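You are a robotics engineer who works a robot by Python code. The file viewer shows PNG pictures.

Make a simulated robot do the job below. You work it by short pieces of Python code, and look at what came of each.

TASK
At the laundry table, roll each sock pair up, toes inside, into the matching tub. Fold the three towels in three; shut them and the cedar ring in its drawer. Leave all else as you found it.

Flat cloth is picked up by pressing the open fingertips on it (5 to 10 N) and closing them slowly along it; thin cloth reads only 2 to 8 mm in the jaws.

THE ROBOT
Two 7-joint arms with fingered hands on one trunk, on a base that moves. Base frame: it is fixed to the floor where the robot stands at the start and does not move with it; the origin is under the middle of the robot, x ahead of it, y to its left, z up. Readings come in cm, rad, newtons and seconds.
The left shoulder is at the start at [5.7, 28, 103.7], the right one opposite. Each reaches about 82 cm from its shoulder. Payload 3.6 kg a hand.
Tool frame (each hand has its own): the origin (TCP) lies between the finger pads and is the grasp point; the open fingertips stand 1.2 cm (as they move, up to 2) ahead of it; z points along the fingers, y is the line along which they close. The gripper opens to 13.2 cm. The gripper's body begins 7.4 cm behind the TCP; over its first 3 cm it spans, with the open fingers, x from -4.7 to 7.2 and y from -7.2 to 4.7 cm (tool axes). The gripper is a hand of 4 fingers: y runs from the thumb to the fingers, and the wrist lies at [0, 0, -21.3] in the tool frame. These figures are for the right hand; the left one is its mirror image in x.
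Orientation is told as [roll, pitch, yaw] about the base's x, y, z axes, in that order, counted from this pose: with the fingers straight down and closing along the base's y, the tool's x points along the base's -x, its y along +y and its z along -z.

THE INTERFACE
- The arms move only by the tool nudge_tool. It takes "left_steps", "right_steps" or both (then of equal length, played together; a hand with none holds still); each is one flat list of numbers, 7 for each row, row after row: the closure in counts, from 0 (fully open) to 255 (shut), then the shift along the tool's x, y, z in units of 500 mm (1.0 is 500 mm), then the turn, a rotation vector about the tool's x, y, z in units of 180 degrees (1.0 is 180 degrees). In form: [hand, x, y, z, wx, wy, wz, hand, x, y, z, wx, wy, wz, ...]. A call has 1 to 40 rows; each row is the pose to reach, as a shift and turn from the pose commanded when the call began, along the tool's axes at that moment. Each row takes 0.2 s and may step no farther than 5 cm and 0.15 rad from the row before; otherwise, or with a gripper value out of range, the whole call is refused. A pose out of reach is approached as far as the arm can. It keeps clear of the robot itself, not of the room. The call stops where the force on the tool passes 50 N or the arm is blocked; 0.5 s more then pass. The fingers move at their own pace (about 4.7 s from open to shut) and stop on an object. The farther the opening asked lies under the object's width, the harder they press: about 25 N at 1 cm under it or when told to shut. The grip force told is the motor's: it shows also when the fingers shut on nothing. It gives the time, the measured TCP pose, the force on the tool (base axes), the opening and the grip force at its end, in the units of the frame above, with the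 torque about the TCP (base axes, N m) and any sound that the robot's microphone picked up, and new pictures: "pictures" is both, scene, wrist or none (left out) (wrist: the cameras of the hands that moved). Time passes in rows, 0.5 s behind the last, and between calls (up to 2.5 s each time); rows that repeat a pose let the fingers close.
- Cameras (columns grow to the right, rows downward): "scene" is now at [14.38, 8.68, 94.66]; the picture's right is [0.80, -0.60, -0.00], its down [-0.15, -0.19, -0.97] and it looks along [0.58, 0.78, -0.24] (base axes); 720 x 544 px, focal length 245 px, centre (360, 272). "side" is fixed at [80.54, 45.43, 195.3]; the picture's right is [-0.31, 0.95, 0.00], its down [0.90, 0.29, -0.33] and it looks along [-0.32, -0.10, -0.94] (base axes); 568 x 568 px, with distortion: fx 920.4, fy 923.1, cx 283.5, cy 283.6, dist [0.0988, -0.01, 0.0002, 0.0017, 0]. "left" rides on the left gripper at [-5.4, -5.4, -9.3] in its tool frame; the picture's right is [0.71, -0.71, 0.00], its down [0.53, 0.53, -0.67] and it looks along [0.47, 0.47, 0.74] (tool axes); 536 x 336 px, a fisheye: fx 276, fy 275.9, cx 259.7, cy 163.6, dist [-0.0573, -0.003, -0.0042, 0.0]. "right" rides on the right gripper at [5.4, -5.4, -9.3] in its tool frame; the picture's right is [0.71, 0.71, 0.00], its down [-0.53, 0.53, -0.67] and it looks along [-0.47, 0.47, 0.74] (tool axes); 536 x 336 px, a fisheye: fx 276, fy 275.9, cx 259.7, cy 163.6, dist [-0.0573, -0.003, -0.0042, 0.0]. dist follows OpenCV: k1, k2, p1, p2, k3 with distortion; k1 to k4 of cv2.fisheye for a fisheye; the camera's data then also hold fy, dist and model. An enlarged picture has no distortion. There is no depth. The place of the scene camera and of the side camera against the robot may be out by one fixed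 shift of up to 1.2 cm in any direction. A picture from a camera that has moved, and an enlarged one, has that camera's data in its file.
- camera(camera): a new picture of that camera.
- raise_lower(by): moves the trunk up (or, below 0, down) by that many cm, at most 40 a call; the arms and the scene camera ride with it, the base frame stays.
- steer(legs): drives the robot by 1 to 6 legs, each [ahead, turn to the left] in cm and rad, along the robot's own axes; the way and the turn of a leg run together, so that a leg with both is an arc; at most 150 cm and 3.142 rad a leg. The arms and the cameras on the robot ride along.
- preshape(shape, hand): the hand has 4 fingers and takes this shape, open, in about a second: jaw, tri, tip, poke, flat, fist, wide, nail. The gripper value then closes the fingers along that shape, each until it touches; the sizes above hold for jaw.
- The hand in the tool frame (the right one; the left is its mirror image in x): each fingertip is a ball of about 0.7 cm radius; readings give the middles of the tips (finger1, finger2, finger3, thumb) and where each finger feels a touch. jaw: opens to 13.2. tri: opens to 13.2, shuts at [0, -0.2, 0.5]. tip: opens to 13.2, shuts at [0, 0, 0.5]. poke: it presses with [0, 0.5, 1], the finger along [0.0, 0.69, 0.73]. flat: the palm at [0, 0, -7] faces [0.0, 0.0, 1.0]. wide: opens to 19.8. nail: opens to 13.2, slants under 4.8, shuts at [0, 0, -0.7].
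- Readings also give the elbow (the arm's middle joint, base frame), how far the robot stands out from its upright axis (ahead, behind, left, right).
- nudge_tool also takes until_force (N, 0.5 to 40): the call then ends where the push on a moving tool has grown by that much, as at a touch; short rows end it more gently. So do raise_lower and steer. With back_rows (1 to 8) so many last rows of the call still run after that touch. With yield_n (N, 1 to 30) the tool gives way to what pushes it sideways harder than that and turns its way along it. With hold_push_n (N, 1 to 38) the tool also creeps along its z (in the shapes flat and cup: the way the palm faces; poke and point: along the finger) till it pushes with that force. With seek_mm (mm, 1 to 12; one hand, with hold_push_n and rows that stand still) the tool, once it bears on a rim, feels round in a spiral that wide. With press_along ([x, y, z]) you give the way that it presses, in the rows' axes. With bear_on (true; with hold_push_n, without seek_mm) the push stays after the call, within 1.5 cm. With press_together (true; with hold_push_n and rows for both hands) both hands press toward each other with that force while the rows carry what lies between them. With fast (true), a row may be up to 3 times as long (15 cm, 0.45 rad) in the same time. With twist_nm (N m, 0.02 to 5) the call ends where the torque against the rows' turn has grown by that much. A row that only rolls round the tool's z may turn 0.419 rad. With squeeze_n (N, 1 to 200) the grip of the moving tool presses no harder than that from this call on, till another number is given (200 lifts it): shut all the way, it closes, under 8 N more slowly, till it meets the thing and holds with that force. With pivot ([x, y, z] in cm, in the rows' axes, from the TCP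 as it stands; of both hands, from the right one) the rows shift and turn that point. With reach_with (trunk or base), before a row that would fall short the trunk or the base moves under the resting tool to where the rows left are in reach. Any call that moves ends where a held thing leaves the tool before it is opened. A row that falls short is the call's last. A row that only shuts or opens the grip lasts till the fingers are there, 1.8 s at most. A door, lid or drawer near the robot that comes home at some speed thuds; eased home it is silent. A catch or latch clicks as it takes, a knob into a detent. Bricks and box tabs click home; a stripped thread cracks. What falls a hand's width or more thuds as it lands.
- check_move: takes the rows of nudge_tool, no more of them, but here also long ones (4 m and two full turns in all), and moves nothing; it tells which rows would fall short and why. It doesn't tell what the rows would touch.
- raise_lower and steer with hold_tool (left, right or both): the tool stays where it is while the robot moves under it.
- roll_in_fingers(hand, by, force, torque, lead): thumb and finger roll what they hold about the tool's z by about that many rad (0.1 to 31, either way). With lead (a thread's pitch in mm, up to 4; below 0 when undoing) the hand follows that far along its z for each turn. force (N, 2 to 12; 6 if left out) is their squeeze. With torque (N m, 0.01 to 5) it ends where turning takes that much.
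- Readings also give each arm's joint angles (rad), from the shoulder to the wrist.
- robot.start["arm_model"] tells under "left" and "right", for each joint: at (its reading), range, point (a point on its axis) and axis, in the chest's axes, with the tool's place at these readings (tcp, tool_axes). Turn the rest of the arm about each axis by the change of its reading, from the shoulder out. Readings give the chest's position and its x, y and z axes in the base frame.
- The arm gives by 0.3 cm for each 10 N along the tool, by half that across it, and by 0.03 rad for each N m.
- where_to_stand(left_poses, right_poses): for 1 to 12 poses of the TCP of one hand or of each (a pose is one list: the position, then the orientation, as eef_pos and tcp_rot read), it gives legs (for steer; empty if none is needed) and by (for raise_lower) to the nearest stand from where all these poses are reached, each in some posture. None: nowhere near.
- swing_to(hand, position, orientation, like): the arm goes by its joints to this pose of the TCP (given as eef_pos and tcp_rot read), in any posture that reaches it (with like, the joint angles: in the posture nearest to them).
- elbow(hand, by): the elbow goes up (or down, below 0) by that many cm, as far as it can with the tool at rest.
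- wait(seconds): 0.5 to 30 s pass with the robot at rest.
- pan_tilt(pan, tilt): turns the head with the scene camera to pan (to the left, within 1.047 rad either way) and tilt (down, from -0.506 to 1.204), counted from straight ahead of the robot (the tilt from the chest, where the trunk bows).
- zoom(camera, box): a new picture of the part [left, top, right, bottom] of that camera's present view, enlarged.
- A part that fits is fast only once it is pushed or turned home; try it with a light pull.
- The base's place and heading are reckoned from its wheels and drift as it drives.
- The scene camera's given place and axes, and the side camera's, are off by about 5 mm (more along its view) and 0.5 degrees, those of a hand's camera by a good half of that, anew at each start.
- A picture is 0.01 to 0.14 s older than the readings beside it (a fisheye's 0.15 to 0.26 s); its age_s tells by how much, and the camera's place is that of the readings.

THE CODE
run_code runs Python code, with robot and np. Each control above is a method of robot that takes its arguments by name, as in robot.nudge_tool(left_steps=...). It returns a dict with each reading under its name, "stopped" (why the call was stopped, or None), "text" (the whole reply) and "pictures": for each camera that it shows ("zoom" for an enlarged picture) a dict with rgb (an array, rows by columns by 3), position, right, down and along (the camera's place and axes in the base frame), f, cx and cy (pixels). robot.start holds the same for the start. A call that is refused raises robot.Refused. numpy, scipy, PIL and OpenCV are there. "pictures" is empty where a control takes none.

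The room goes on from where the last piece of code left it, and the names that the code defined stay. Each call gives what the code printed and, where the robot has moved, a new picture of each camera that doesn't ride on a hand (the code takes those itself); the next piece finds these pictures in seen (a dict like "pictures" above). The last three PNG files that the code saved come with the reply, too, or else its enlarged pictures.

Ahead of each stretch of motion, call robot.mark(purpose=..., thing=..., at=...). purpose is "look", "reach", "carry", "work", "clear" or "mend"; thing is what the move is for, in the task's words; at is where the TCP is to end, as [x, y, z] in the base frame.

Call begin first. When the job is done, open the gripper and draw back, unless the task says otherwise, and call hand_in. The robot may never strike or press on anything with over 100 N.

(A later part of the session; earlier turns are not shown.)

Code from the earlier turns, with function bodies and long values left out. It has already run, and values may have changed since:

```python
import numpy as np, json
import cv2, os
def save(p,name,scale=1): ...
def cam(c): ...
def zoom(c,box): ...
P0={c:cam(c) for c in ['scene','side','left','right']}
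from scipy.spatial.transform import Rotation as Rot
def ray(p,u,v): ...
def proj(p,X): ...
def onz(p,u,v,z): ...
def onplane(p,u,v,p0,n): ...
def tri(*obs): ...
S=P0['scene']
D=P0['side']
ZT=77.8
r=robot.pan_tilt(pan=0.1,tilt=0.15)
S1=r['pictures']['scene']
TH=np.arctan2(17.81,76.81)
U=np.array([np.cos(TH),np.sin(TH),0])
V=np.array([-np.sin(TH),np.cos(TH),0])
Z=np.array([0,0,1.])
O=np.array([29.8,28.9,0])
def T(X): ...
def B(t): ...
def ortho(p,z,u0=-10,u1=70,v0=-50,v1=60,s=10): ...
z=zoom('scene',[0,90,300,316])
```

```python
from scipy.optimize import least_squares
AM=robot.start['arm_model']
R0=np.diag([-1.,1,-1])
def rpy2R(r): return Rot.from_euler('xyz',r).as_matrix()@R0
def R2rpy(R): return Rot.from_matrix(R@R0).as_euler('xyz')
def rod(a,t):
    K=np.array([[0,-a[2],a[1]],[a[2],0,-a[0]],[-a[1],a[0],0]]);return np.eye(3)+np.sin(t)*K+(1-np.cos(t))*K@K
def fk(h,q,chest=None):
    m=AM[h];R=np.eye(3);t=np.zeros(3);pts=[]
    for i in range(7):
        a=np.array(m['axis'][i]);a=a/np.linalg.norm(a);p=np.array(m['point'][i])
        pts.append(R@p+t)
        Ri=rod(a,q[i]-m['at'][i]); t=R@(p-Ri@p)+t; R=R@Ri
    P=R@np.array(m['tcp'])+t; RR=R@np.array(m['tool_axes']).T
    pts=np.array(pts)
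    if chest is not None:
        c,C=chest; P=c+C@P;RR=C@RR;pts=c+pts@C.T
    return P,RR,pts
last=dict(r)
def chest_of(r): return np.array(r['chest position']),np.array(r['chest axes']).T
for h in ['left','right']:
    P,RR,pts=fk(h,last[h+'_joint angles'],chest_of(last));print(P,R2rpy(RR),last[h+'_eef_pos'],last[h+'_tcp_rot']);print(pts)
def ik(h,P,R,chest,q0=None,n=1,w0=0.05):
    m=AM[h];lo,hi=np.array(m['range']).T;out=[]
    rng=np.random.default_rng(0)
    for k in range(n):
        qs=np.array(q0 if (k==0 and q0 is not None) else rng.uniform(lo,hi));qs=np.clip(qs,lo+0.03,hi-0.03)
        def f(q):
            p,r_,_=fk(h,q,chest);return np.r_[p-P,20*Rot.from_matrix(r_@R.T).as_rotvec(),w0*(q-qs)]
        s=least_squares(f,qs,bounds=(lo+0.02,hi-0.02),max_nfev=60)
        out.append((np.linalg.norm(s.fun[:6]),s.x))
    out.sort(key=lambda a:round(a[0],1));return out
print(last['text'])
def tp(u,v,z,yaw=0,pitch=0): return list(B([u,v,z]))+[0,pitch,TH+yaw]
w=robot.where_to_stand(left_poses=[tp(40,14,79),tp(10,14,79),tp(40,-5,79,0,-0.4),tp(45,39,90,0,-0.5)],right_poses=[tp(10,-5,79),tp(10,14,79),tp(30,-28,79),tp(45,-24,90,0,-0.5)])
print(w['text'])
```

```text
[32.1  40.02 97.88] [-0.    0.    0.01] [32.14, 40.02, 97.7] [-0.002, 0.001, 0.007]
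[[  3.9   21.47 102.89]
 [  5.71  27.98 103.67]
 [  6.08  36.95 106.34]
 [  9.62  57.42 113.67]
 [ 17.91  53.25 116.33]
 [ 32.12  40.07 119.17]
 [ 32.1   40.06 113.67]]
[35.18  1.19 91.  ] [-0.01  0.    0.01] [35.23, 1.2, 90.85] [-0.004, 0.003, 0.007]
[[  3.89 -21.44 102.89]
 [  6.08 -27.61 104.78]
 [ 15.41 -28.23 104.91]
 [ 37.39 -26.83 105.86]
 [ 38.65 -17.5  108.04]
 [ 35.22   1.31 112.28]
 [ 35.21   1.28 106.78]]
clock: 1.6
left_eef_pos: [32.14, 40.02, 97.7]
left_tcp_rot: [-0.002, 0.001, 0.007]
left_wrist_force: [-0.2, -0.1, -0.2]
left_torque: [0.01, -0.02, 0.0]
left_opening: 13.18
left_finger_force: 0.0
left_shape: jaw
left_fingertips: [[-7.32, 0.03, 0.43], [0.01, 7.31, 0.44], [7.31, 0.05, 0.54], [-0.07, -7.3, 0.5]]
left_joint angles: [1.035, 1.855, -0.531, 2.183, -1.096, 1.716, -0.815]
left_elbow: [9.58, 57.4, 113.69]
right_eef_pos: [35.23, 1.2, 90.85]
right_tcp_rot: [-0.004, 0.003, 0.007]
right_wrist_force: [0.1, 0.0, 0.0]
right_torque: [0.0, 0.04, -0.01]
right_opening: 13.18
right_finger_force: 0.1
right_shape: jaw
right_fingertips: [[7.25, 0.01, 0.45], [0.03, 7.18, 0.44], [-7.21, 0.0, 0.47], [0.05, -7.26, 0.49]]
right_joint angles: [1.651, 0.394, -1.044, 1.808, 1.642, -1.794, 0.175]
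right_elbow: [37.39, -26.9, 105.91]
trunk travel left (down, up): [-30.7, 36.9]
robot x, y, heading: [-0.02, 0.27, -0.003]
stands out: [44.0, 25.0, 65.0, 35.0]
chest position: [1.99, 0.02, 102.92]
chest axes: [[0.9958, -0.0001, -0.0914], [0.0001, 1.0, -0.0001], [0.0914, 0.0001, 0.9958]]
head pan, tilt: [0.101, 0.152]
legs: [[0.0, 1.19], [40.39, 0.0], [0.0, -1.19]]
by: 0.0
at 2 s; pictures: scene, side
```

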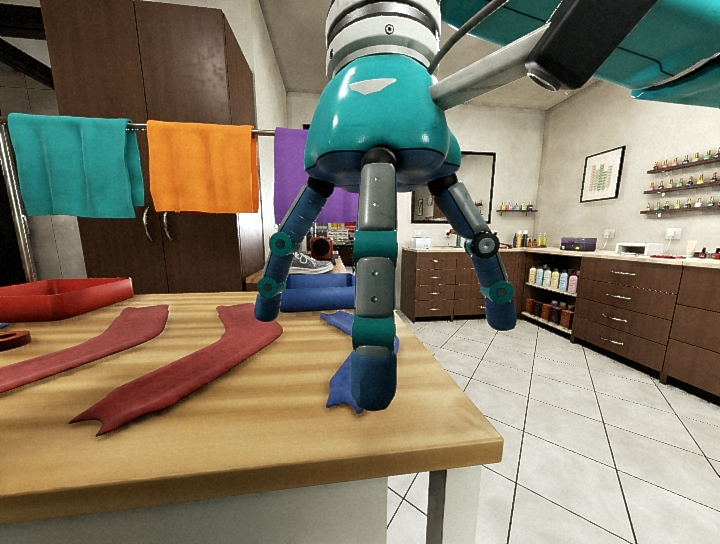

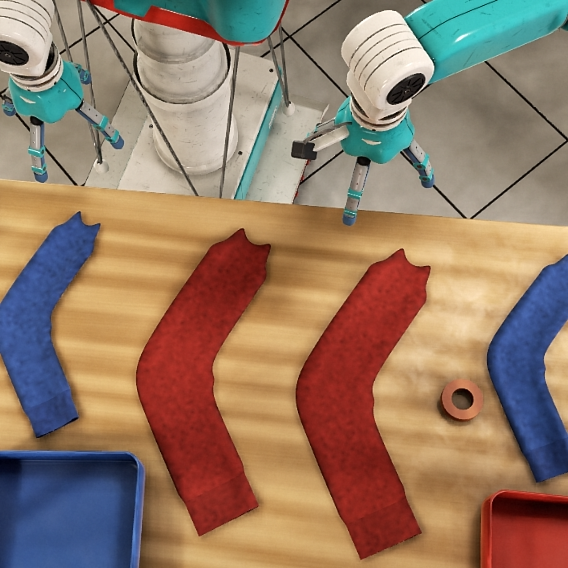

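```python
C0=chest_of(last)
def chest_at(u,v,hd,dz=0):
    # chest in TABLE coordinates
    Rz=rod(Z,hd);return np.array([u,v,dz])+Rz@C0[0],Rz@C0[1]
def Rt(yaw,tilt=0,tdir=0):
    # table coords. yaw: turn of the hand about vertical; tilt: fingers point toward direction tdir by that angle
    d=np.array([np.cos(tdir),np.sin(tdir),0]);ax=np.cross(d,Z)
    return rod(ax,tilt)@rod(Z,yaw)@R0
Q0={h:np.array(last[h+'_joint angles']) for h in ['left','right']}
d2r=np.pi/180
for st in [(-25,5,0),(-25,5,-0.3),(-25,0,-0.45),(-25,10,0.4)]:
    ch=chest_at(*st);print('stand',st,'shoulders',fk('left',Q0['left'],ch)[2][1],fk('right',Q0['right'],ch)[2][1])
    for h in ['left','right']:
        for (u,v,rd) in [(10,16,-0.46),(20,11,-0.46),(25,9,0.45)]:
            for yw in [45,-135]:
                yaw=rd+(yw*d2r if h=='right' else -yw*d2r)
                q=Q0[h];s=''
                for tl in [0,-25,-50,25,50]:
                    if tl==25:q=qa
                    e,q=ik(h,np.array([u,v,81.]),Rt(yaw,tl*d2r,rd),ch,q)[0]
                    if tl==0:qa=q
                    s+=' %d:%.1f'%(tl,e)
                print(h,(u,v),yw,s,qa)
```

```text
stand (-25, 5, 0) shoulders [-19.29  32.98 103.67] [-18.92 -22.61 104.78]
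left (10, 16) 45  0:0.0 -25:0.0 -50:0.0 25:0.0 50:4.4 [ 1.31  0.72 -1.1   2.16 -1.7   1.71 -1.16]
left (10, 16) -135  0:0.0 -25:0.0 -50:0.0 25:0.0 50:4.4 [ 1.2   0.66 -0.98  2.15 -1.76  1.84  1.96]
left (20, 11) 45  0:0.0 -25:0.0 -50:1.5 25:0.0 50:0.0 [ 1.43  0.55 -1.15  1.67 -1.7   1.66 -1.44]
left (20, 11) -135  0:0.0 -25:0.0 -50:1.5 25:0.0 50:0.0 [ 1.35  0.5  -1.03  1.66 -1.79  1.76  1.68]
left (25, 9) 45  0:0.0 -25:0.0 -50:1.0 25:0.0 50:0.0 [ 1.48  0.44 -1.15  1.38 -1.72  1.64 -0.7 ]
left (25, 9) -135  0:0.0 -25:0.0 -50:1.0 25:0.0 50:0.0 [ 1.6   0.48 -1.33  1.38 -1.57  1.5   2.45]
right (10, 16) 45  0:0.0 -25:0.0 -50:0.0 25:0.0 50:0.0 [ 1.62  0.08 -1.24  1.48  1.46 -1.61 -0.2 ]
right (10, 16) -135  0:0.0 -25:0.0 -50:0.0 25:0.0 50:3.7 [ 1.85  0.13 -1.48  1.48  1.72 -1.35  2.94]
right (20, 11) 45  0:0.0 -25:0.0 -50:0.2 25:0.0 50:0.0 [ 1.59  0.21 -1.22  1.29  1.46 -1.6  -0.52]
right (20, 11) -135  0:0.0 -25:0.0 -50:0.2 25:0.0 50:0.0 [ 1.53  0.18 -1.13  1.29  1.37 -1.67  2.61]
right (25, 9) 45  0:0.0 -25:2.0 -50:8.0 25:0.0 50:0.0 [ 1.61  0.21 -1.23  1.1   1.48 -1.57 -1.61]
right (25, 9) -135  0:0.0 -25:2.0 -50:8.0 25:0.0 50:0.0 [ 1.56  0.19 -1.14  1.1   1.39 -1.64  1.52]
stand (-25, 5, -0.3) shoulders [-11.28  30.04 103.67] [-27.35 -23.17 104.78]
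left (10, 16) 45  0:0.0 -25:0.0 -50:0.0 25:5.5 50:9.0 [ 1.11  1.05 -0.95  2.47 -1.67  1.71 -0.92]
left (10, 16) -135  0:0.0 -25:0.0 -50:0.0 25:5.5 50:10.2 [ 1.03  1.01 -0.87  2.46 -1.68  1.79  2.21]
left (20, 11) 45  0:0.0 -25:0.0 -50:0.0 25:0.0 50:2.0 [ 1.23  0.94 -1.02  2.04 -1.68  1.68 -1.2 ]
left (20, 11) -135  0:0.0 -25:0.0 -50:0.0 25:0.0 50:2.0 [ 1.37  1.   -1.2   2.04 -1.61  1.54  1.95]
left (25, 9) 45  0:0.0 -25:0.0 -50:0.0 25:0.0 50:0.0 [ 1.27  0.86 -1.02  1.81 -1.71  1.68 -0.44]
left (25, 9) -135  0:0.0 -25:0.0 -50:0.0 25:0.0 50:2.7 [ 1.17  0.8  -0.87  1.8  -1.79  1.8   2.68]
right (10, 16) 45  0:0.0 -25:0.0 -50:1.1 25:0.0 50:2.0 [ 1.76 -0.25 -1.23  1.11  1.48 -1.57 -0.51]
right (10, 16) -135  0:0.0 -25:0.0 -50:1.1 25:0.0 50:2.4 [ 1.8  -0.24 -1.28  1.11  1.56 -1.52  2.63]
right (20, 11) 45  0:0.0 -25:2.0 -50:5.6 25:0.0 50:0.0 [ 1.78 -0.26 -1.21  0.69  1.49 -1.55 -0.91]
right (20, 11) -135  0:0.0 -25:2.0 -50:5.6 25:0.0 50:0.0 [ 1.75 -0.27 -1.16  0.69  1.42 -1.58  2.23]
right (25, 9) 45  0:0.8 -25:7.1 -50:13.4 25:0.0 50:0.0 [ 1.9  -0.38 -1.54  0.23  1.91 -1.45 -2.14]
right (25, 9) -135  0:0.8 -25:7.1 -50:13.4 25:0.0 50:0.0 [ 1.9  -0.38 -1.55  0.23  1.91 -1.45  1.  ]
stand (-25, 0, -0.45) shoulders [ -7.69  22.71 103.67] [-31.53 -27.51 104.78]
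left (10, 16) 45  0:3.5 -25:0.0 -50:0.0 25:9.5 50:11.1 [ 0.51  1.1  -0.3   2.49 -1.59  1.99 -1.11]
left (10, 16) -135  0:3.5 -25:0.0 -50:0.0 25:9.5 50:11.1 [ 0.51  1.1  -0.3   2.49 -1.59  1.99  2.03]
left (20, 11) 45  0:0.0 -25:0.0 -50:0.0 25:1.9 50:6.8 [ 0.98  1.32 -0.84  2.29 -1.63  1.61 -1.2 ]
left (20, 11) -135  0:0.0 -25:0.0 -50:0.0 25:1.9 50:6.8 [ 0.93  1.29 -0.79  2.29 -1.64  1.65  1.94]
left (25, 9) 45  0:0.0 -25:0.0 -50:0.0 25:0.0 50:0.0 [ 1.06  1.24 -0.9   2.08 -1.64  1.62 -0.41]
left (25, 9) -135  0:5.3 -25:11.2 -50:16.8 25:0.0 50:0.0 [ 2.3   1.05 -2.55  2.29 -1.76  0.65 -2.98]
right (10, 16) 45  0:2.9 -25:3.8 -50:5.9 25:3.9 50:6.9 [ 2.22 -0.38 -1.57  0.94  2.1  -1.14 -0.69]
right (10, 16) -135  0:2.9 -25:3.8 -50:5.9 25:3.9 50:7.2 [ 2.22 -0.38 -1.57  0.94  2.1  -1.14  2.45]
right (20, 11) 45  0:3.9 -25:6.3 -50:9.5 25:3.3 50:4.8 [ 2.05 -0.38 -1.57  0.65  2.   -1.23 -0.97]
right (20, 11) -135  0:3.9 -25:6.3 -50:9.5 25:3.3 50:4.8 [ 2.05 -0.38 -1.57  0.65  2.   -1.23  2.17]
right (25, 9) 45  0:5.5 -25:11.6 -50:17.8 25:0.0 50:0.0 [ 2.   -0.38 -1.57  0.53  1.96 -1.21 -2.  ]
right (25, 9) -135  0:5.5 -25:11.6 -50:17.8 25:0.0 50:0.0 [ 2.   -0.38 -1.57  0.53  1.96 -1.21  1.14]
stand (-25, 10, 0.4) shoulders [-30.64  37.99 103.67] [ -8.64 -13.06 104.78]
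left (10, 16) 45  0:0.0 -25:0.0 -50:2.4 25:0.0 50:0.0 [ 1.58  0.17 -1.23  1.61 -1.69  1.63 -1.48]
left (10, 16) -135  0:0.0 -25:0.0 -50:2.4 25:0.0 50:0.0 [ 1.71  0.2  -1.36  1.61 -1.56  1.48  1.67]
left (20, 11) 45  0:0.0 -25:4.1 -50:10.3 25:0.0 50:0.0 [ 1.73 -0.15 -1.22  0.87 -1.67  1.57 -1.88]
left (20, 11) -135  0:0.0 -25:4.1 -50:10.3 25:0.0 50:0.0 [ 1.76 -0.14 -1.27  0.87 -1.6   1.53  1.27]
left (25, 9) 45  0:1.4 -25:5.4 -50:9.6 25:0.0 50:0.0 [ 1.92 -0.38 -1.56  0.29 -1.21  1.42 -1.29]
left (25, 9) -135  0:1.4 -25:5.4 -50:9.6 25:0.0 50:0.0 [ 1.92 -0.38 -1.56  0.29 -1.2   1.42  1.85]
right (10, 16) 45  0:0.0 -25:0.0 -50:0.0 25:0.0 50:0.0 [ 1.38  0.65 -1.15  2.11  1.45 -1.68  0.21]
right (10, 16) -135  0:0.0 -25:3.4 -50:6.9 25:0.0 50:0.0 [ 1.46  0.68 -1.24  2.11  1.49 -1.59 -2.92]
right (20, 11) 45  0:0.0 -25:0.0 -50:0.0 25:0.0 50:0.0 [ 1.31  0.89 -1.1   1.99  1.48 -1.64 -0.15]
right (20, 11) -135  0:3.6 -25:8.5 -50:11.2 25:0.0 50:0.0 [ 1.96  0.91 -1.92  2.13  1.57 -1.02 -2.98]
right (25, 9) 45  0:0.0 -25:0.0 -50:0.0 25:0.0 50:0.0 [ 1.32  0.96 -1.12  1.87  1.5  -1.6  -1.24]
right (25, 9) -135  0:0.0 -25:0.0 -50:0.0 25:0.0 50:0.0 [ 1.22  0.91 -0.97  1.86  1.43 -1.71  1.89]
at 2 s; pictures: none, as the robot has not moved
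```

```python
for z in [5,10,15,20,25,30,40]: print(z,onz(D,101,165,z),onz(D,289,107,z),onz(D,322,110,z))
for z in [70,80,85,90,95]: print(z,onz(D,237,46,z),onz(D,93,5,z),onz(D,272,36,z),onz(D,222,44,z),onz(D,260,40,z))
# handle, assuming the drawer front lies about 1.5 cm behind the table edge
for du in [0,1.5,3]:
    print(du,T(onplane(S,306,372,B([du,0,0]),U)),T(onplane(S,385,423,B([du,0,0]),U)),'front R',T(onplane(S1,387,478,B([du,0,0]),U)),'front L',T(onplane(S,228,305,B([du,0,0]),U)),T(onplane(S,235,344,B([du,0,0]),U)),T(onplane(S,500,544,B([du,0,0]),U)))
print('edge bottom',T(onplane(S1,501,461,B([0,0,0]),U)),T(onplane(S1,503,439,B([0,0,0]),U)))
L0=P0['left'];Rr0=P0['right']
print('handle by left cam',[T(onz(L0,*uv,70)) for uv in [(297,27),(310,15),(320,2)]])
print('drawer R corner',T(tri((Rr0,232,38),(S1,387,560))[0]))
z=zoom('side',[40,0,340,300]);save(z,'z1.png')
save(cam('left'),'l.png',2)
```

```text
5 [  2.44 -24.03   5.  ] [-25.26  12.15   5.  ] [-26.9   19.74   5.  ]
10 [  4.49 -22.2   10.  ] [-22.48  13.03  10.  ] [-24.07  20.41  10.  ]
15 [  6.54 -20.38  15.  ] [-19.7  13.9  15. ] [-21.25  21.09  15.  ]
20 [  8.6  -18.55  20.  ] [-16.92  14.78  20.  ] [-18.43  21.76  20.  ]
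25 [ 10.65 -16.73  25.  ] [-14.14  15.65  25.  ] [-15.61  22.44  25.  ]
30 [ 12.7 -14.9  30. ] [-11.36  16.53  30.  ] [-12.78  23.11  30.  ]
40 [ 16.8  -11.25  40.  ] [-5.8  18.27 40.  ] [-7.14 24.46 40.  ]
70 [ 3.14 12.38 70.  ] [  3.32 -11.83  70.  ] [-0.3  17.05 70.  ] [ 3.54 10.01 70.  ] [ 0.98 15.47 70.  ]
80 [ 9.32 15.01 80.  ] [ 9.48 -7.26 80.  ] [ 6.15 19.31 80.  ] [ 9.69 12.84 80.  ] [ 7.33 17.86 80.  ]
85 [12.41 16.33 85.  ] [12.56 -4.97 85.  ] [ 9.38 20.44 85.  ] [12.76 14.25 85.  ] [10.5  19.06 85.  ]
90 [15.5  17.65 90.  ] [15.64 -2.69 90.  ] [12.6  21.58 90.  ] [15.83 15.66 90.  ] [13.68 20.26 90.  ]
95 [18.59 18.97 95.  ] [18.73 -0.4  95.  ] [15.83 22.71 95.  ] [18.9  17.08 95.  ] [16.85 21.45 95.  ]
0 [ 0.   11.05 70.74] [ 0.   -3.5  70.85] front R [ -0.   -29.03  75.59] front L [-0.   37.54 74.85] [ 0.   36.7  65.79] [  0.   -15.93  65.97]
1.5 [ 1.5  13.14 68.91] [ 1.5  -2.52 69.02] front R [  1.5  -29.42  73.83] front L [ 1.5  41.66 73.34] [ 1.5  40.75 63.58] [  1.5  -15.91  63.78]
3 [ 3.   15.22 67.08] [ 3.   -1.55 67.2 ] front R [  3.   -29.81  72.08] front L [ 3.   45.78 71.82] [ 3.   44.8  61.37] [  3.   -15.89  61.58]
edge bottom [  0.   -39.35  75.84] [  0.   -39.33  78.05]
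handle by left cam [array([ 0.08,  8.37, 70.  ]), array([-0.32,  5.87, 70.  ]), array([-0.29,  3.47, 70.  ])]
drawer R corner [  3.63 -30.08  61.15]
at 2 s; pictures: z1.png, l.png
```

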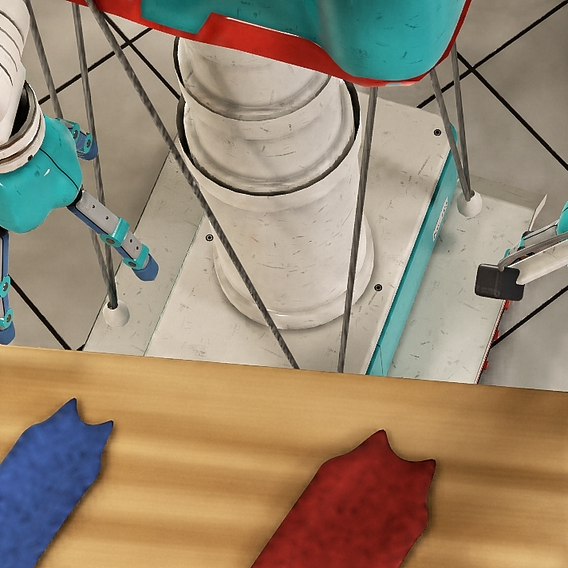

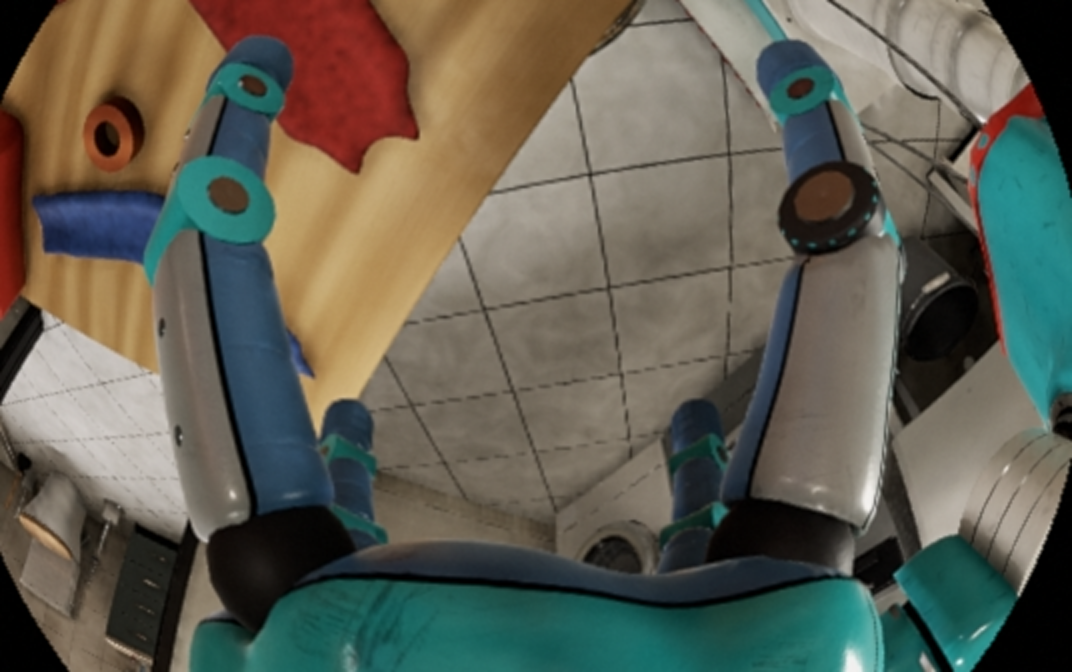

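```python
def Rc(cdir,tilt=0,roll=0):
    # table coords: tool y (thumb->finger) points to heading cdir; tilt about tool y (positive: fingers point to the right of cdir); roll: fingers point toward cdir
    R=rod(Z,cdir-np.pi/2)@R0
    y=R[:,1]; R=rod(y,tilt)@R
    return rod(-R[:,0],roll)@R
print(Rc(0,0.3),Rc(0,0,0.3))
for st in [(-25,5,0),(-25,3,-0.15),(-25,3,-0.25),(-24,0,-0.15),(-23,0,-0.1)]:
    ch=chest_at(*st);print(st)
    for (u,v) in [(39.5,-5.3),(40.3,14.8)]:
        s=''
        for tl in [0,15,25,35]:
            e,q=ik('left',np.array([u,v,79.]),Rc(0.47,tl*d2r),ch,Q0['left'])[0];s+=' %d:%.1f'%(tl,e)
        print('  L',u,v,s,q)
    for (u,v) in [(10.5,-5.5),(11.5,15.5)]:
        e,q=ik('right',np.array([u,v,79.]),Rc(-0.46+np.pi),ch,Q0['right'])[0];print('  R',u,v,round(e,1),q)
        e,q=ik('right',np.array([u,v,79.]),Rc(-0.46),ch,Q0['right'])[0];print('  R',u,v,round(e,1),q)
```

```text
[[-0.    1.   -0.  ]
 [ 0.96  0.    0.3 ]
 [ 0.3   0.   -0.96]] [[-0.    0.96  0.3 ]
 [ 1.    0.    0.  ]
 [ 0.    0.3  -0.96]]
(-25, 5, 0)
  L 39.5 -5.3  0:6.6 15:9.9 25:12.1 35:14.3 [ 1.79 -0.23 -1.57  0.19 -1.54  1.51 -1.97]
  L 40.3 14.8  0:1.2 15:3.9 25:5.8 35:7.7 [ 1.69 -0.01 -1.67  0.19 -1.58  1.66 -2.2 ]
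  R 10.5 -5.5 0.0 [ 1.37  0.74 -1.23  2.12  1.43 -1.59 -1.03]
  R 10.5 -5.5 0.0 [ 1.16  0.64 -1.    2.12  1.32 -1.83  2.06]
  R 11.5 15.5 0.0 [ 1.6   0.1  -1.29  1.44  1.45 -1.56 -1.03]
  R 11.5 15.5 0.0 [ 1.49  0.05 -1.16  1.44  1.32 -1.69  2.08]
(-25, 3, -0.15)
  L 39.5 -5.3  0:3.0 15:6.3 25:8.6 35:10.8 [ 1.74 -0.09 -1.71  0.2  -1.4   1.62 -1.97]
  L 40.3 14.8  0:0.0 15:0.6 25:2.4 35:4.2 [ 1.62  0.15 -1.56  0.19 -1.68  1.78 -2.22]
  R 10.5 -5.5 0.0 [ 1.46  0.51 -1.27  1.92  1.44 -1.58 -1.15]
  R 10.5 -5.5 0.0 [ 1.27  0.42 -1.07  1.91  1.3  -1.81  1.95]
  R 11.5 15.5 0.0 [ 1.69 -0.15 -1.28  1.14  1.48 -1.53 -1.22]
  R 11.5 15.5 0.0 [ 1.6  -0.18 -1.17  1.14  1.33 -1.63  1.9 ]
(-25, 3, -0.25)
  L 39.5 -5.3  0:1.1 15:4.4 25:6.7 35:8.9 [ 1.7  -0.   -1.59  0.19 -1.52  1.7  -1.96]
  L 40.3 14.8  0:0.0 15:0.0 25:0.4 35:2.3 [ 1.58  0.24 -1.51  0.19 -1.73  1.85 -2.21]
  R 10.5 -5.5 0.0 [ 1.51  0.4  -1.28  1.81  1.44 -1.57 -1.24]
  R 10.5 -5.5 0.0 [ 1.33  0.33 -1.1   1.8   1.3  -1.78  1.86]
  R 11.5 15.5 0.0 [ 1.74 -0.27 -1.27  1.    1.48 -1.53 -1.34]
  R 11.5 15.5 0.0 [ 1.67 -0.29 -1.19  1.    1.37 -1.59  1.8 ]
(-24, 0, -0.15)
  L 39.5 -5.3  0:1.3 15:4.6 25:6.8 35:9.0 [ 1.72 -0.07 -1.64  0.19 -1.49  1.69 -1.99]
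  L 40.3 14.8  0:0.0 15:0.0 25:1.0 35:2.8 [ 1.6   0.18 -1.51  0.19 -1.75  1.82 -2.25]
  R 10.5 -5.5 0.0 [ 1.49  0.42 -1.28  1.88  1.44 -1.58 -1.09]
  R 10.5 -5.5 0.0 [ 1.3   0.34 -1.08  1.88  1.28 -1.82  2.  ]
  R 11.5 15.5 0.0 [ 1.73 -0.25 -1.27  1.01  1.48 -1.53 -1.24]
  R 11.5 15.5 0.0 [ 1.66 -0.28 -1.18  1.01  1.36 -1.6   1.89]
(-23, 0, -0.1)
  L 39.5 -5.3  0:1.7 15:5.0 25:7.2 35:9.4 [ 1.74 -0.12 -1.66  0.19 -1.46  1.67 -1.99]
  L 40.3 14.8  0:0.0 15:0.0 25:1.4 35:3.2 [ 1.62  0.13 -1.57  0.19 -1.68  1.8  -2.25]
  R 10.5 -5.5 0.0 [ 1.47  0.47 -1.28  1.97  1.43 -1.59 -1.01]
  R 10.5 -5.5 0.0 [ 1.26  0.38 -1.06  1.97  1.28 -1.84  2.08]
  R 11.5 15.5 0.0 [ 1.7  -0.19 -1.28  1.13  1.47 -1.54 -1.14]
  R 11.5 15.5 0.0 [ 1.61 -0.22 -1.17  1.13  1.33 -1.63  1.98]
at 2 s; pictures: none, as the robot has not moved
```

```python
for n,uv in [('bin',(455,135)),('bin top',(470,160)),('grey',(360,182)),('grey2',(380,175)),('washer',(280,256)),('washer2',(335,220))]:
    print(n,T(onz(L0,*uv,0)),T(onz(L0,*uv,30)))
save(ortho(L0,0,u0=-200,u1=40,v0=-100,v1=200,s=3.5),'o1.png')
save(ortho(Rr0,0,u0=-200,u1=40,v0=-150,v1=150,s=3.5),'o2.png')
```

```text
bin [-128.7     3.67   -0.  ] [-90.07   3.74  30.  ]
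bin top [-162.57    5.45    0.  ] [-114.44    5.03   30.  ]
grey [-100.37   65.79    0.  ] [-69.7   48.43  30.  ]
grey2 [-107.37   54.84    0.  ] [-74.73  40.55  30.  ]
washer [-109.43  160.15    0.  ] [-76.21 116.3   30.  ]
washer2 [-113.21  101.16    0.  ] [-78.93  73.87  30.  ]
at 2 s; pictures: o1.png, o2.png
```

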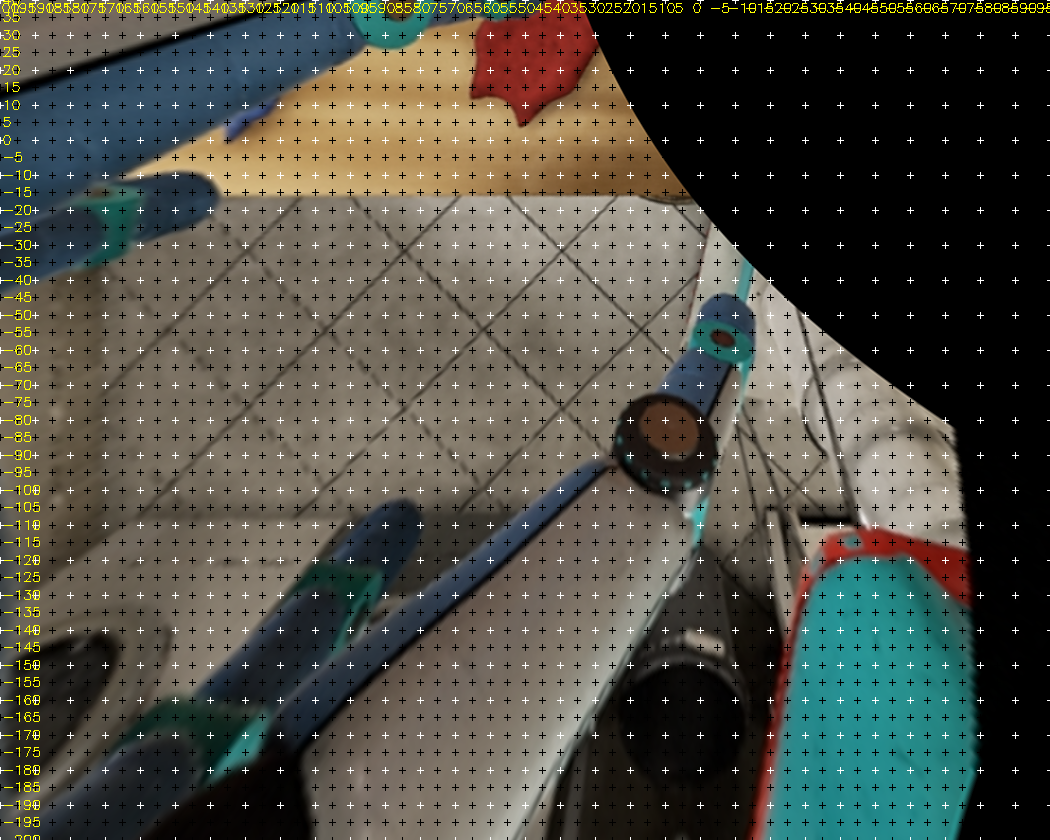

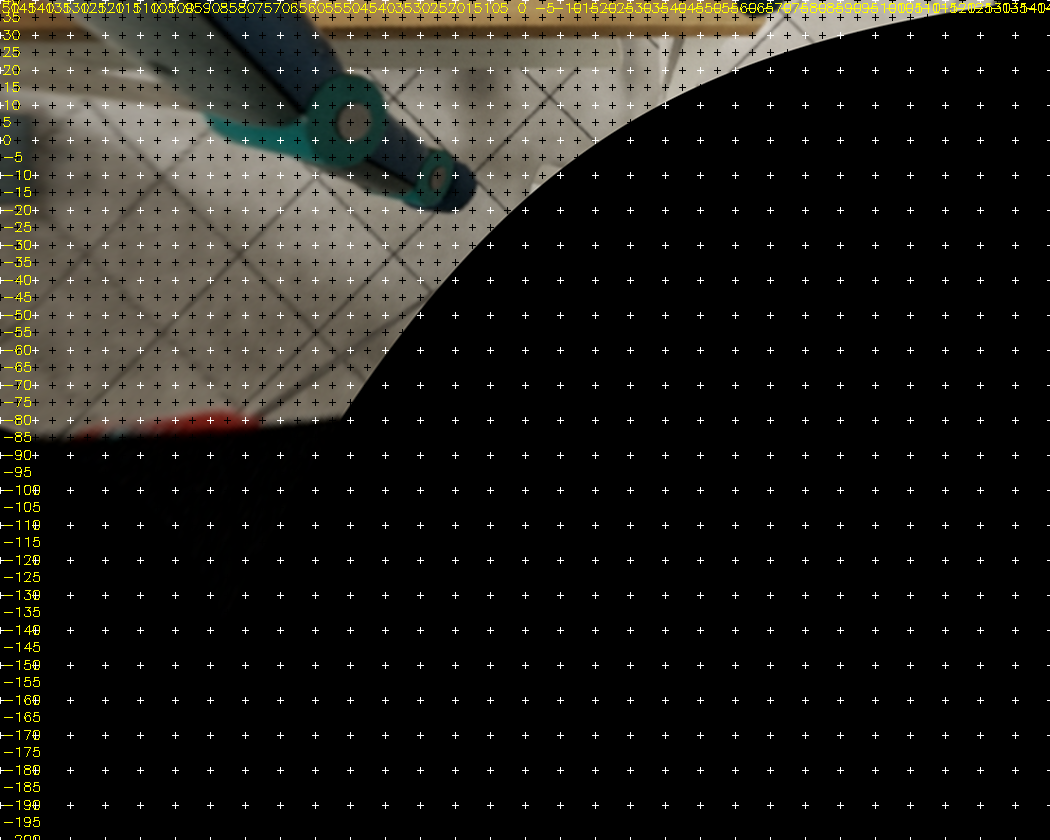

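```python
def upd(r):
    global last
    last=r; return r
def base_T(r=None):
    r=r or last; x,y,hd=r['robot x, y, heading']; t=T([x,y,0]); return np.array([t[0],t[1],hd-TH])
b=base_T();tg=np.array([-25,3,-0.2]);d=tg[:2]-b[:2];a=np.arctan2(d[1],d[0])
legs=[[0,float(a-b[2])],[float(np.hypot(*d)),0],[0,float(tg[2]-a)]];print(b,legs)
robot.mark(purpose="reach",thing="red socks",at=[float(x) for x in B([9,-2,91])])
r=upd(robot.steer(legs=legs));print(r['text']);print(base_T())
S2=cam('scene');D2=cam('side');save(S2,'s.png',2);save(D2,'d.png',2)
```

```text
[-35.52 -21.15  -0.23] [[0, 1.3910154487562625], [26.344353253313948, 0], [0, -1.3601709339478616]]
clock: 10.8
left_eef_pos: [36.69, 67.47, 97.68]
left_tcp_rot: [-0.002, 0.002, 0.017]
left_wrist_force: [0.1, -0.3, 0.0]
left_torque: [0.06, 0.01, 0.0]
left_opening: 13.18
left_finger_force: 0.1
left_shape: jaw
left_fingertips: [[-7.32, 0.03, 0.43], [0.01, 7.31, 0.44], [7.31, 0.05, 0.54], [-0.07, -7.3, 0.5]]
left_joint angles: [1.031, 1.855, -0.529, 2.183, -1.096, 1.716, -0.815]
left_elbow: [14.01, 84.59, 113.7]
right_eef_pos: [40.19, 28.69, 90.81]
right_tcp_rot: [-0.003, 0.004, 0.016]
right_wrist_force: [0.1, -0.1, 0.1]
right_torque: [0.01, 0.03, -0.02]
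right_opening: 13.18
right_finger_force: 0.1
right_shape: jaw
right_fingertips: [[7.25, 0.01, 0.45], [0.03, 7.18, 0.44], [-7.21, 0.0, 0.47], [0.05, -7.26, 0.49]]
right_joint angles: [1.649, 0.394, -1.044, 1.808, 1.641, -1.792, 0.173]
right_elbow: [42.6, 0.57, 105.79]
trunk travel left (down, up): [-30.7, 36.9]
robot x, y, heading: [4.62, 27.48, 0.008]
stands out: [44.0, 26.0, 65.0, 35.0]
chest position: [6.94, 27.16, 102.92]
chest axes: [[0.9958, 0.0094, -0.0912], [-0.0094, 1.0, 0.0], [0.0912, 0.0009, 0.9958]]
head pan, tilt: [0.101, 0.152]
[-24.85   4.3   -0.22]
at 11 s; pictures: scene, side, s.png, d.png
```

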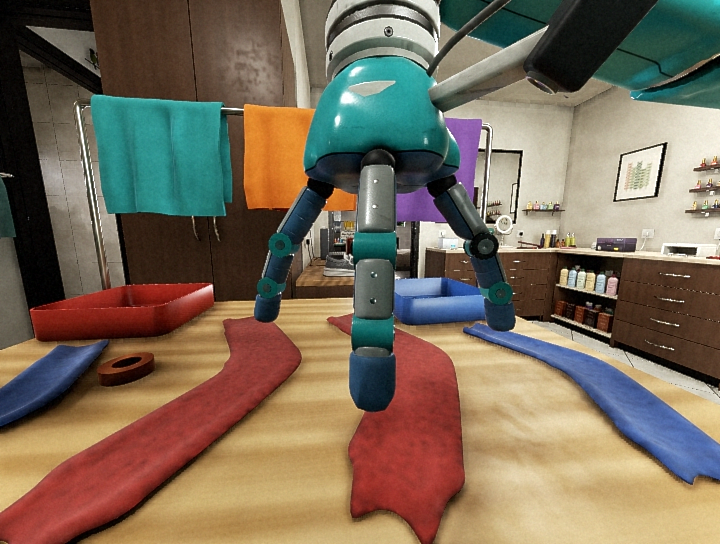

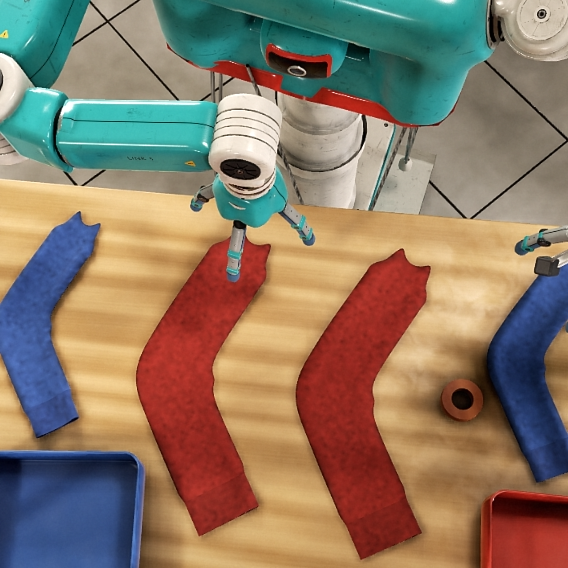

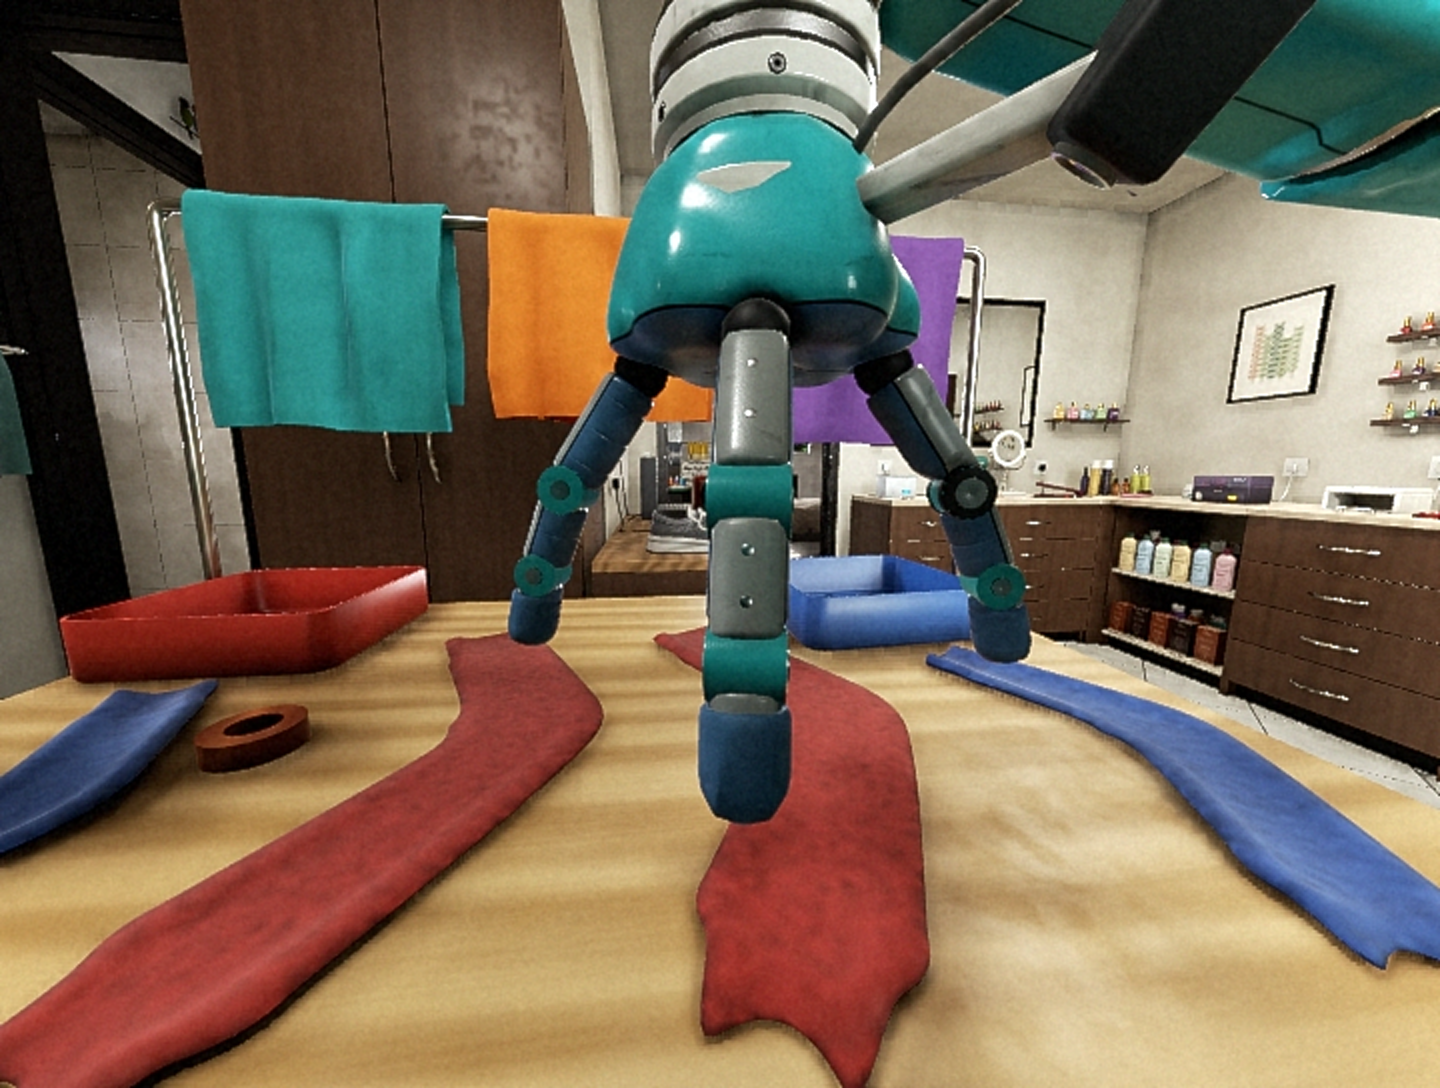

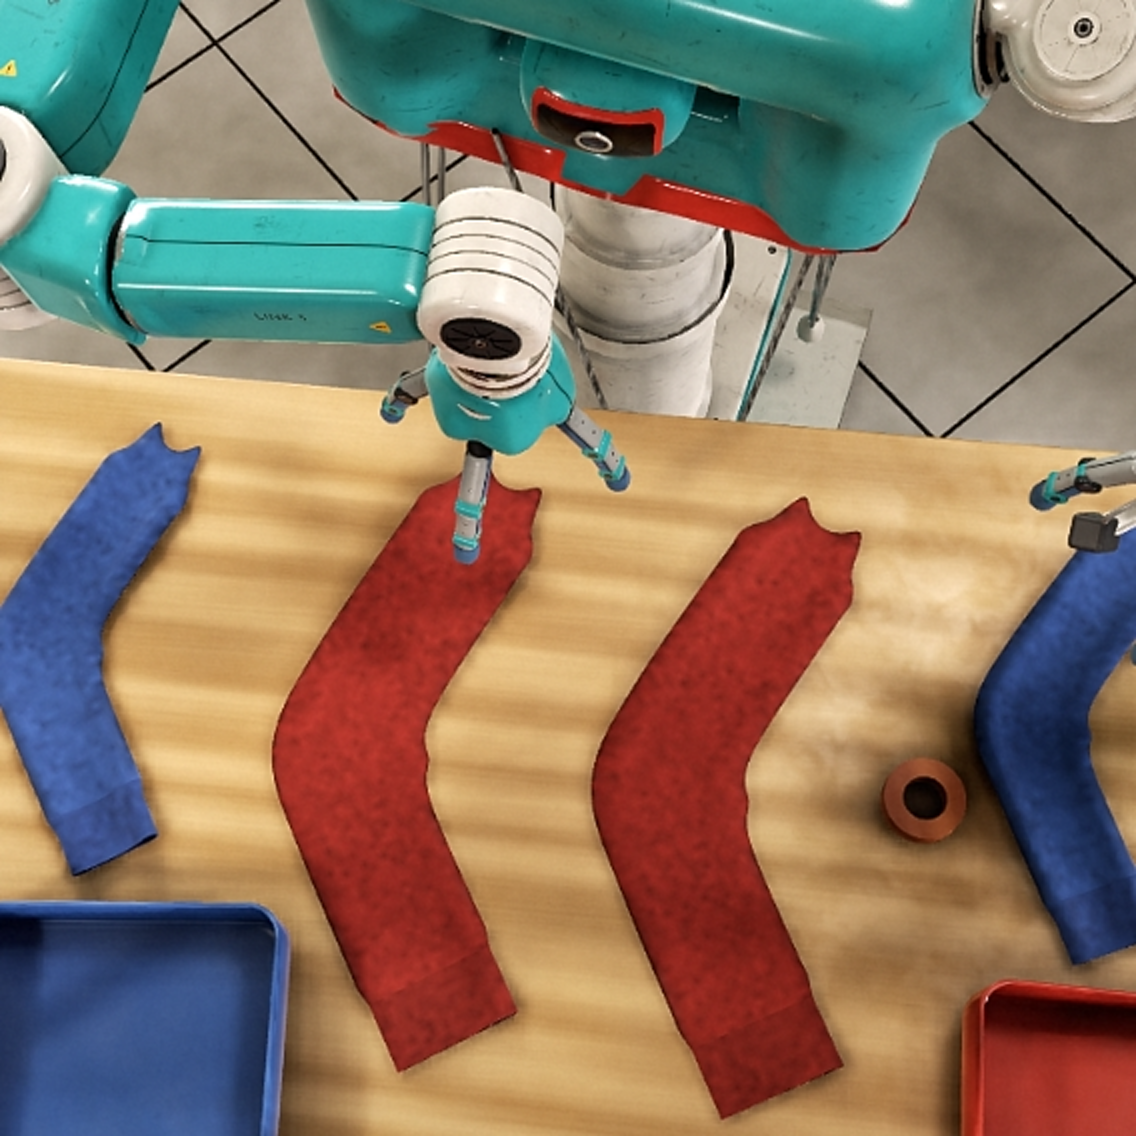

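```python
def pose(h,r=None):
    r=r or last; return np.array(r[h+'_eef_pos'],float),rpy2R(r[h+'_tcp_rot'])
def tips(h,r=None):
    r=r or last; p,R=pose(h,r); return p+np.array(r[h+'_fingertips'])@R.T
st=robot.start
print('start R',proj(D,tips('right',st)),'L',proj(D,tips('left',st)))
print('now R',proj(D2,tips('right')),'L',proj(D2,tips('left')))
for n,a,b in [('teal TL',(9,113),(92,94)),('teal BL',(27,216),(108,213)),('teal BR',(135,218),(225.5,216)),('teal rearBR',(144,206),(232,202)),('teal TR',(127,119),(220,102)),('or TL',(147,120),(244.5,104)),('or BL',(155,212),(247,208.5)),('redtub BR top',(132,278),(213,284)),('red toe',(70,422.5),(0,515)),('redcuffL',(123,308),(223,319)),('ring',(8,335),(126,360))]:
    X,res=tri((S1,*a),(S2,*b));print(n,T(X),res)
for n,a,b in [('teal TR',(421,109),(220,102)),('teal BR',(414,193),(225.5,216)),('or TL',(435,105),(244.5,104)),('or BL',(428,186),(247,208.5)),('redtub FL top',(326,241),(31,309)),('redtub BR top',(402,240),(213,284)),('ring',(349.5,269),(126,360))]:
    X,res=tri((S,*a),(S2,*b));print(n,T(X),res)
for n,a,b in [('red2 toeL',(271,246),(351,516)),('red2 toeR',(242,228),(427,544)),('blue toe',(101,224),(693,483)),('ring',(462,399),(126,360)),('blue cuff',(78,417),(463,330)),('lblue cuff',(537,482),(109,341)),('red1cuffL',(422,532),(223,319))]:
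    X,res=tri((D2,*a),(S2,*b));print(n,T(X),res)
z=zoom('side',[170,170,330,330]);save(z,'z1.png');print(proj(z,tips('right')))
save(ortho(S2,78.3),'o2.png')
```

```text
start R [[ 85.03  88.64]
 [117.17 152.06]
 [ 42.12 185.75]
 [ 10.59 120.2 ]] L [[350.64 233.58]
 [428.55 195.52]
 [385.36 125.83]
 [308.43 162.05]]
now R [[273.94 182.29]
 [312.17 249.45]
 [238.08 286.61]
 [200.62 217.16]] L [[580.7  342.38]
 [660.33 300.19]
 [605.97 224.32]
 [527.82 264.48]]
teal TL [ 54.1   48.16 123.55] [0.16 0.16]
teal BL [ 54.31  48.81 100.22] [0.07 0.07]
teal BR [53.9  24.58 99.84] [0. 0.]
teal rearBR [ 56.69  23.96 103.22] [0.06 0.06]
teal TR [ 55.04  24.2  123.95] [0.12 0.12]
or TL [ 53.53  18.73 123.26] [0.01 0.01]
or BL [ 54.11  19.86 101.49] [0.08 0.08]
redtub BR top [58.63 30.74 83.39] [0.11 0.11]
red toe [ 0.96  1.92 85.48] [7.69 7.69]
redcuffL [43.87 22.7  78.92] [0. 0.]
ring [28.8  29.01 78.87] [0.22 0.22]
teal TR [ 61.54  26.51 126.72] [0.37 0.37]
teal BR [ 63.85  28.49 100.63] [0.11 0.11]
or TL [ 57.97  19.98 125.16] [0.16 0.16]
or BL [ 61.79  22.28 102.47] [0.15 0.15]
redtub FL top [35.17 45.33 84.72] [0.55 0.55]
redtub BR top [62.37 32.14 83.14] [0.62 0.62]
ring [29.5  29.34 78.55] [0.35 0.35]
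red2 toeL [ 6.72 -0.61 78.15] [0.59 0.59]
red2 toeR [ 4.63 -4.81 78.3 ] [0.62 0.62]
blue toe [  5.77 -24.63  78.21] [0.23 0.23]
ring [25.58 25.56 80.2 ] [0.82 0.82]
blue cuff [ 32.68 -22.75  79.04] [0.65 0.65]
lblue cuff [34.78 35.01 79.01] [0.78 0.78]
red1cuffL [42.29 21.2  79.41] [0.76 0.76]
[[368.7   44.21]
 [504.53 281.77]
 [241.33 413.36]
 [108.43 167.54]]
at 11 s; pictures: z1.png, o2.png
```

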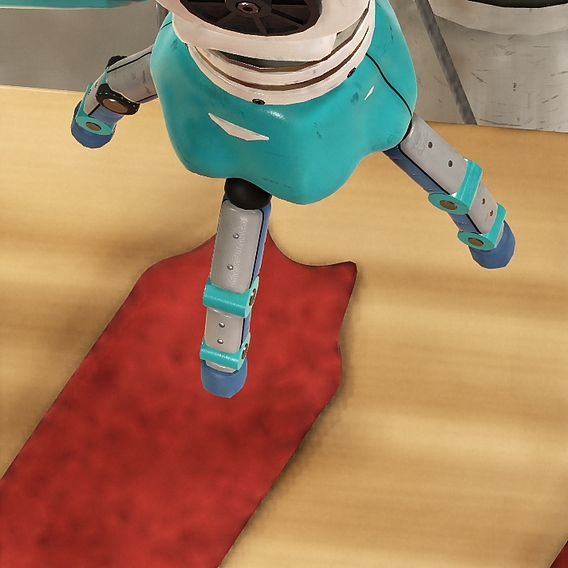

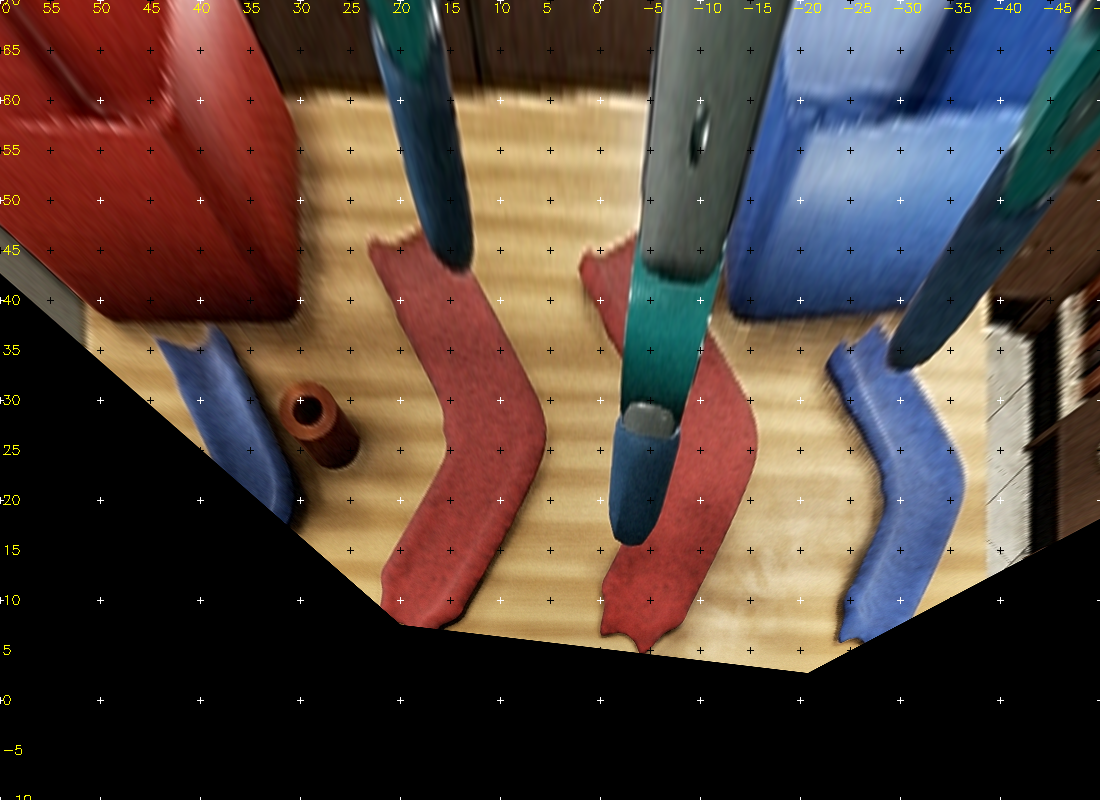

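```python
SC=0.54*D['right']+1.13*D['down']
def side():
    p=dict(cam('side'));p['position']=p['position']+SC;return p
def zside(box):
    p=dict(zoom('side',box));p['position']=p['position']+SC;return p
RT=rod(Z,TH)
def poseT(h,r=None):
    p,R=pose(h,r);return T(p),RT.T@R
def tipsT(h,r=None): return np.array([T(x) for x in tips(h,r)])
def show(r=None,hands=('left','right')):
    r=r or last
    print('t',r['clock'],'stopped:',r['stopped'])
    for h in hands:
        p,R=poseT(h,r)
        print(' ',h,'T',p,'z',R[:,2],'y',R[:,1],'F',RT.T@np.array(r[h+'_wrist_force']),'open',r[h+'_opening'],'ff',r[h+'_finger_force'],'q',np.array(r[h+'_joint angles']))
    known=('clock','left_','right_','trunk travel','robot x','stands out','chest','head pan')
    for l in r['text'].split('\n'):
        if not l.startswith(known) or 'touch' in l: print('   >',l)
robot.mark(purpose="reach",thing="red sock",at=[float(x) for x in B([11.5,-5.5,79])])
r=upd(robot.preshape(shape='tip',hand='right'));print(r['right_fingertips'],r['right_opening'])
save(ortho(side(),78.3,u0=-5,u1=52,v0=-40,v1=42,s=14),'o1.png')
```

```text
[[9.33, 0.02, -0.62], [0.03, 7.18, 0.44], [-9.29, -0.02, -0.65], [0.05, -7.26, 0.49]] 13.2
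at 12 s; pictures: scene, side, o1.png
```

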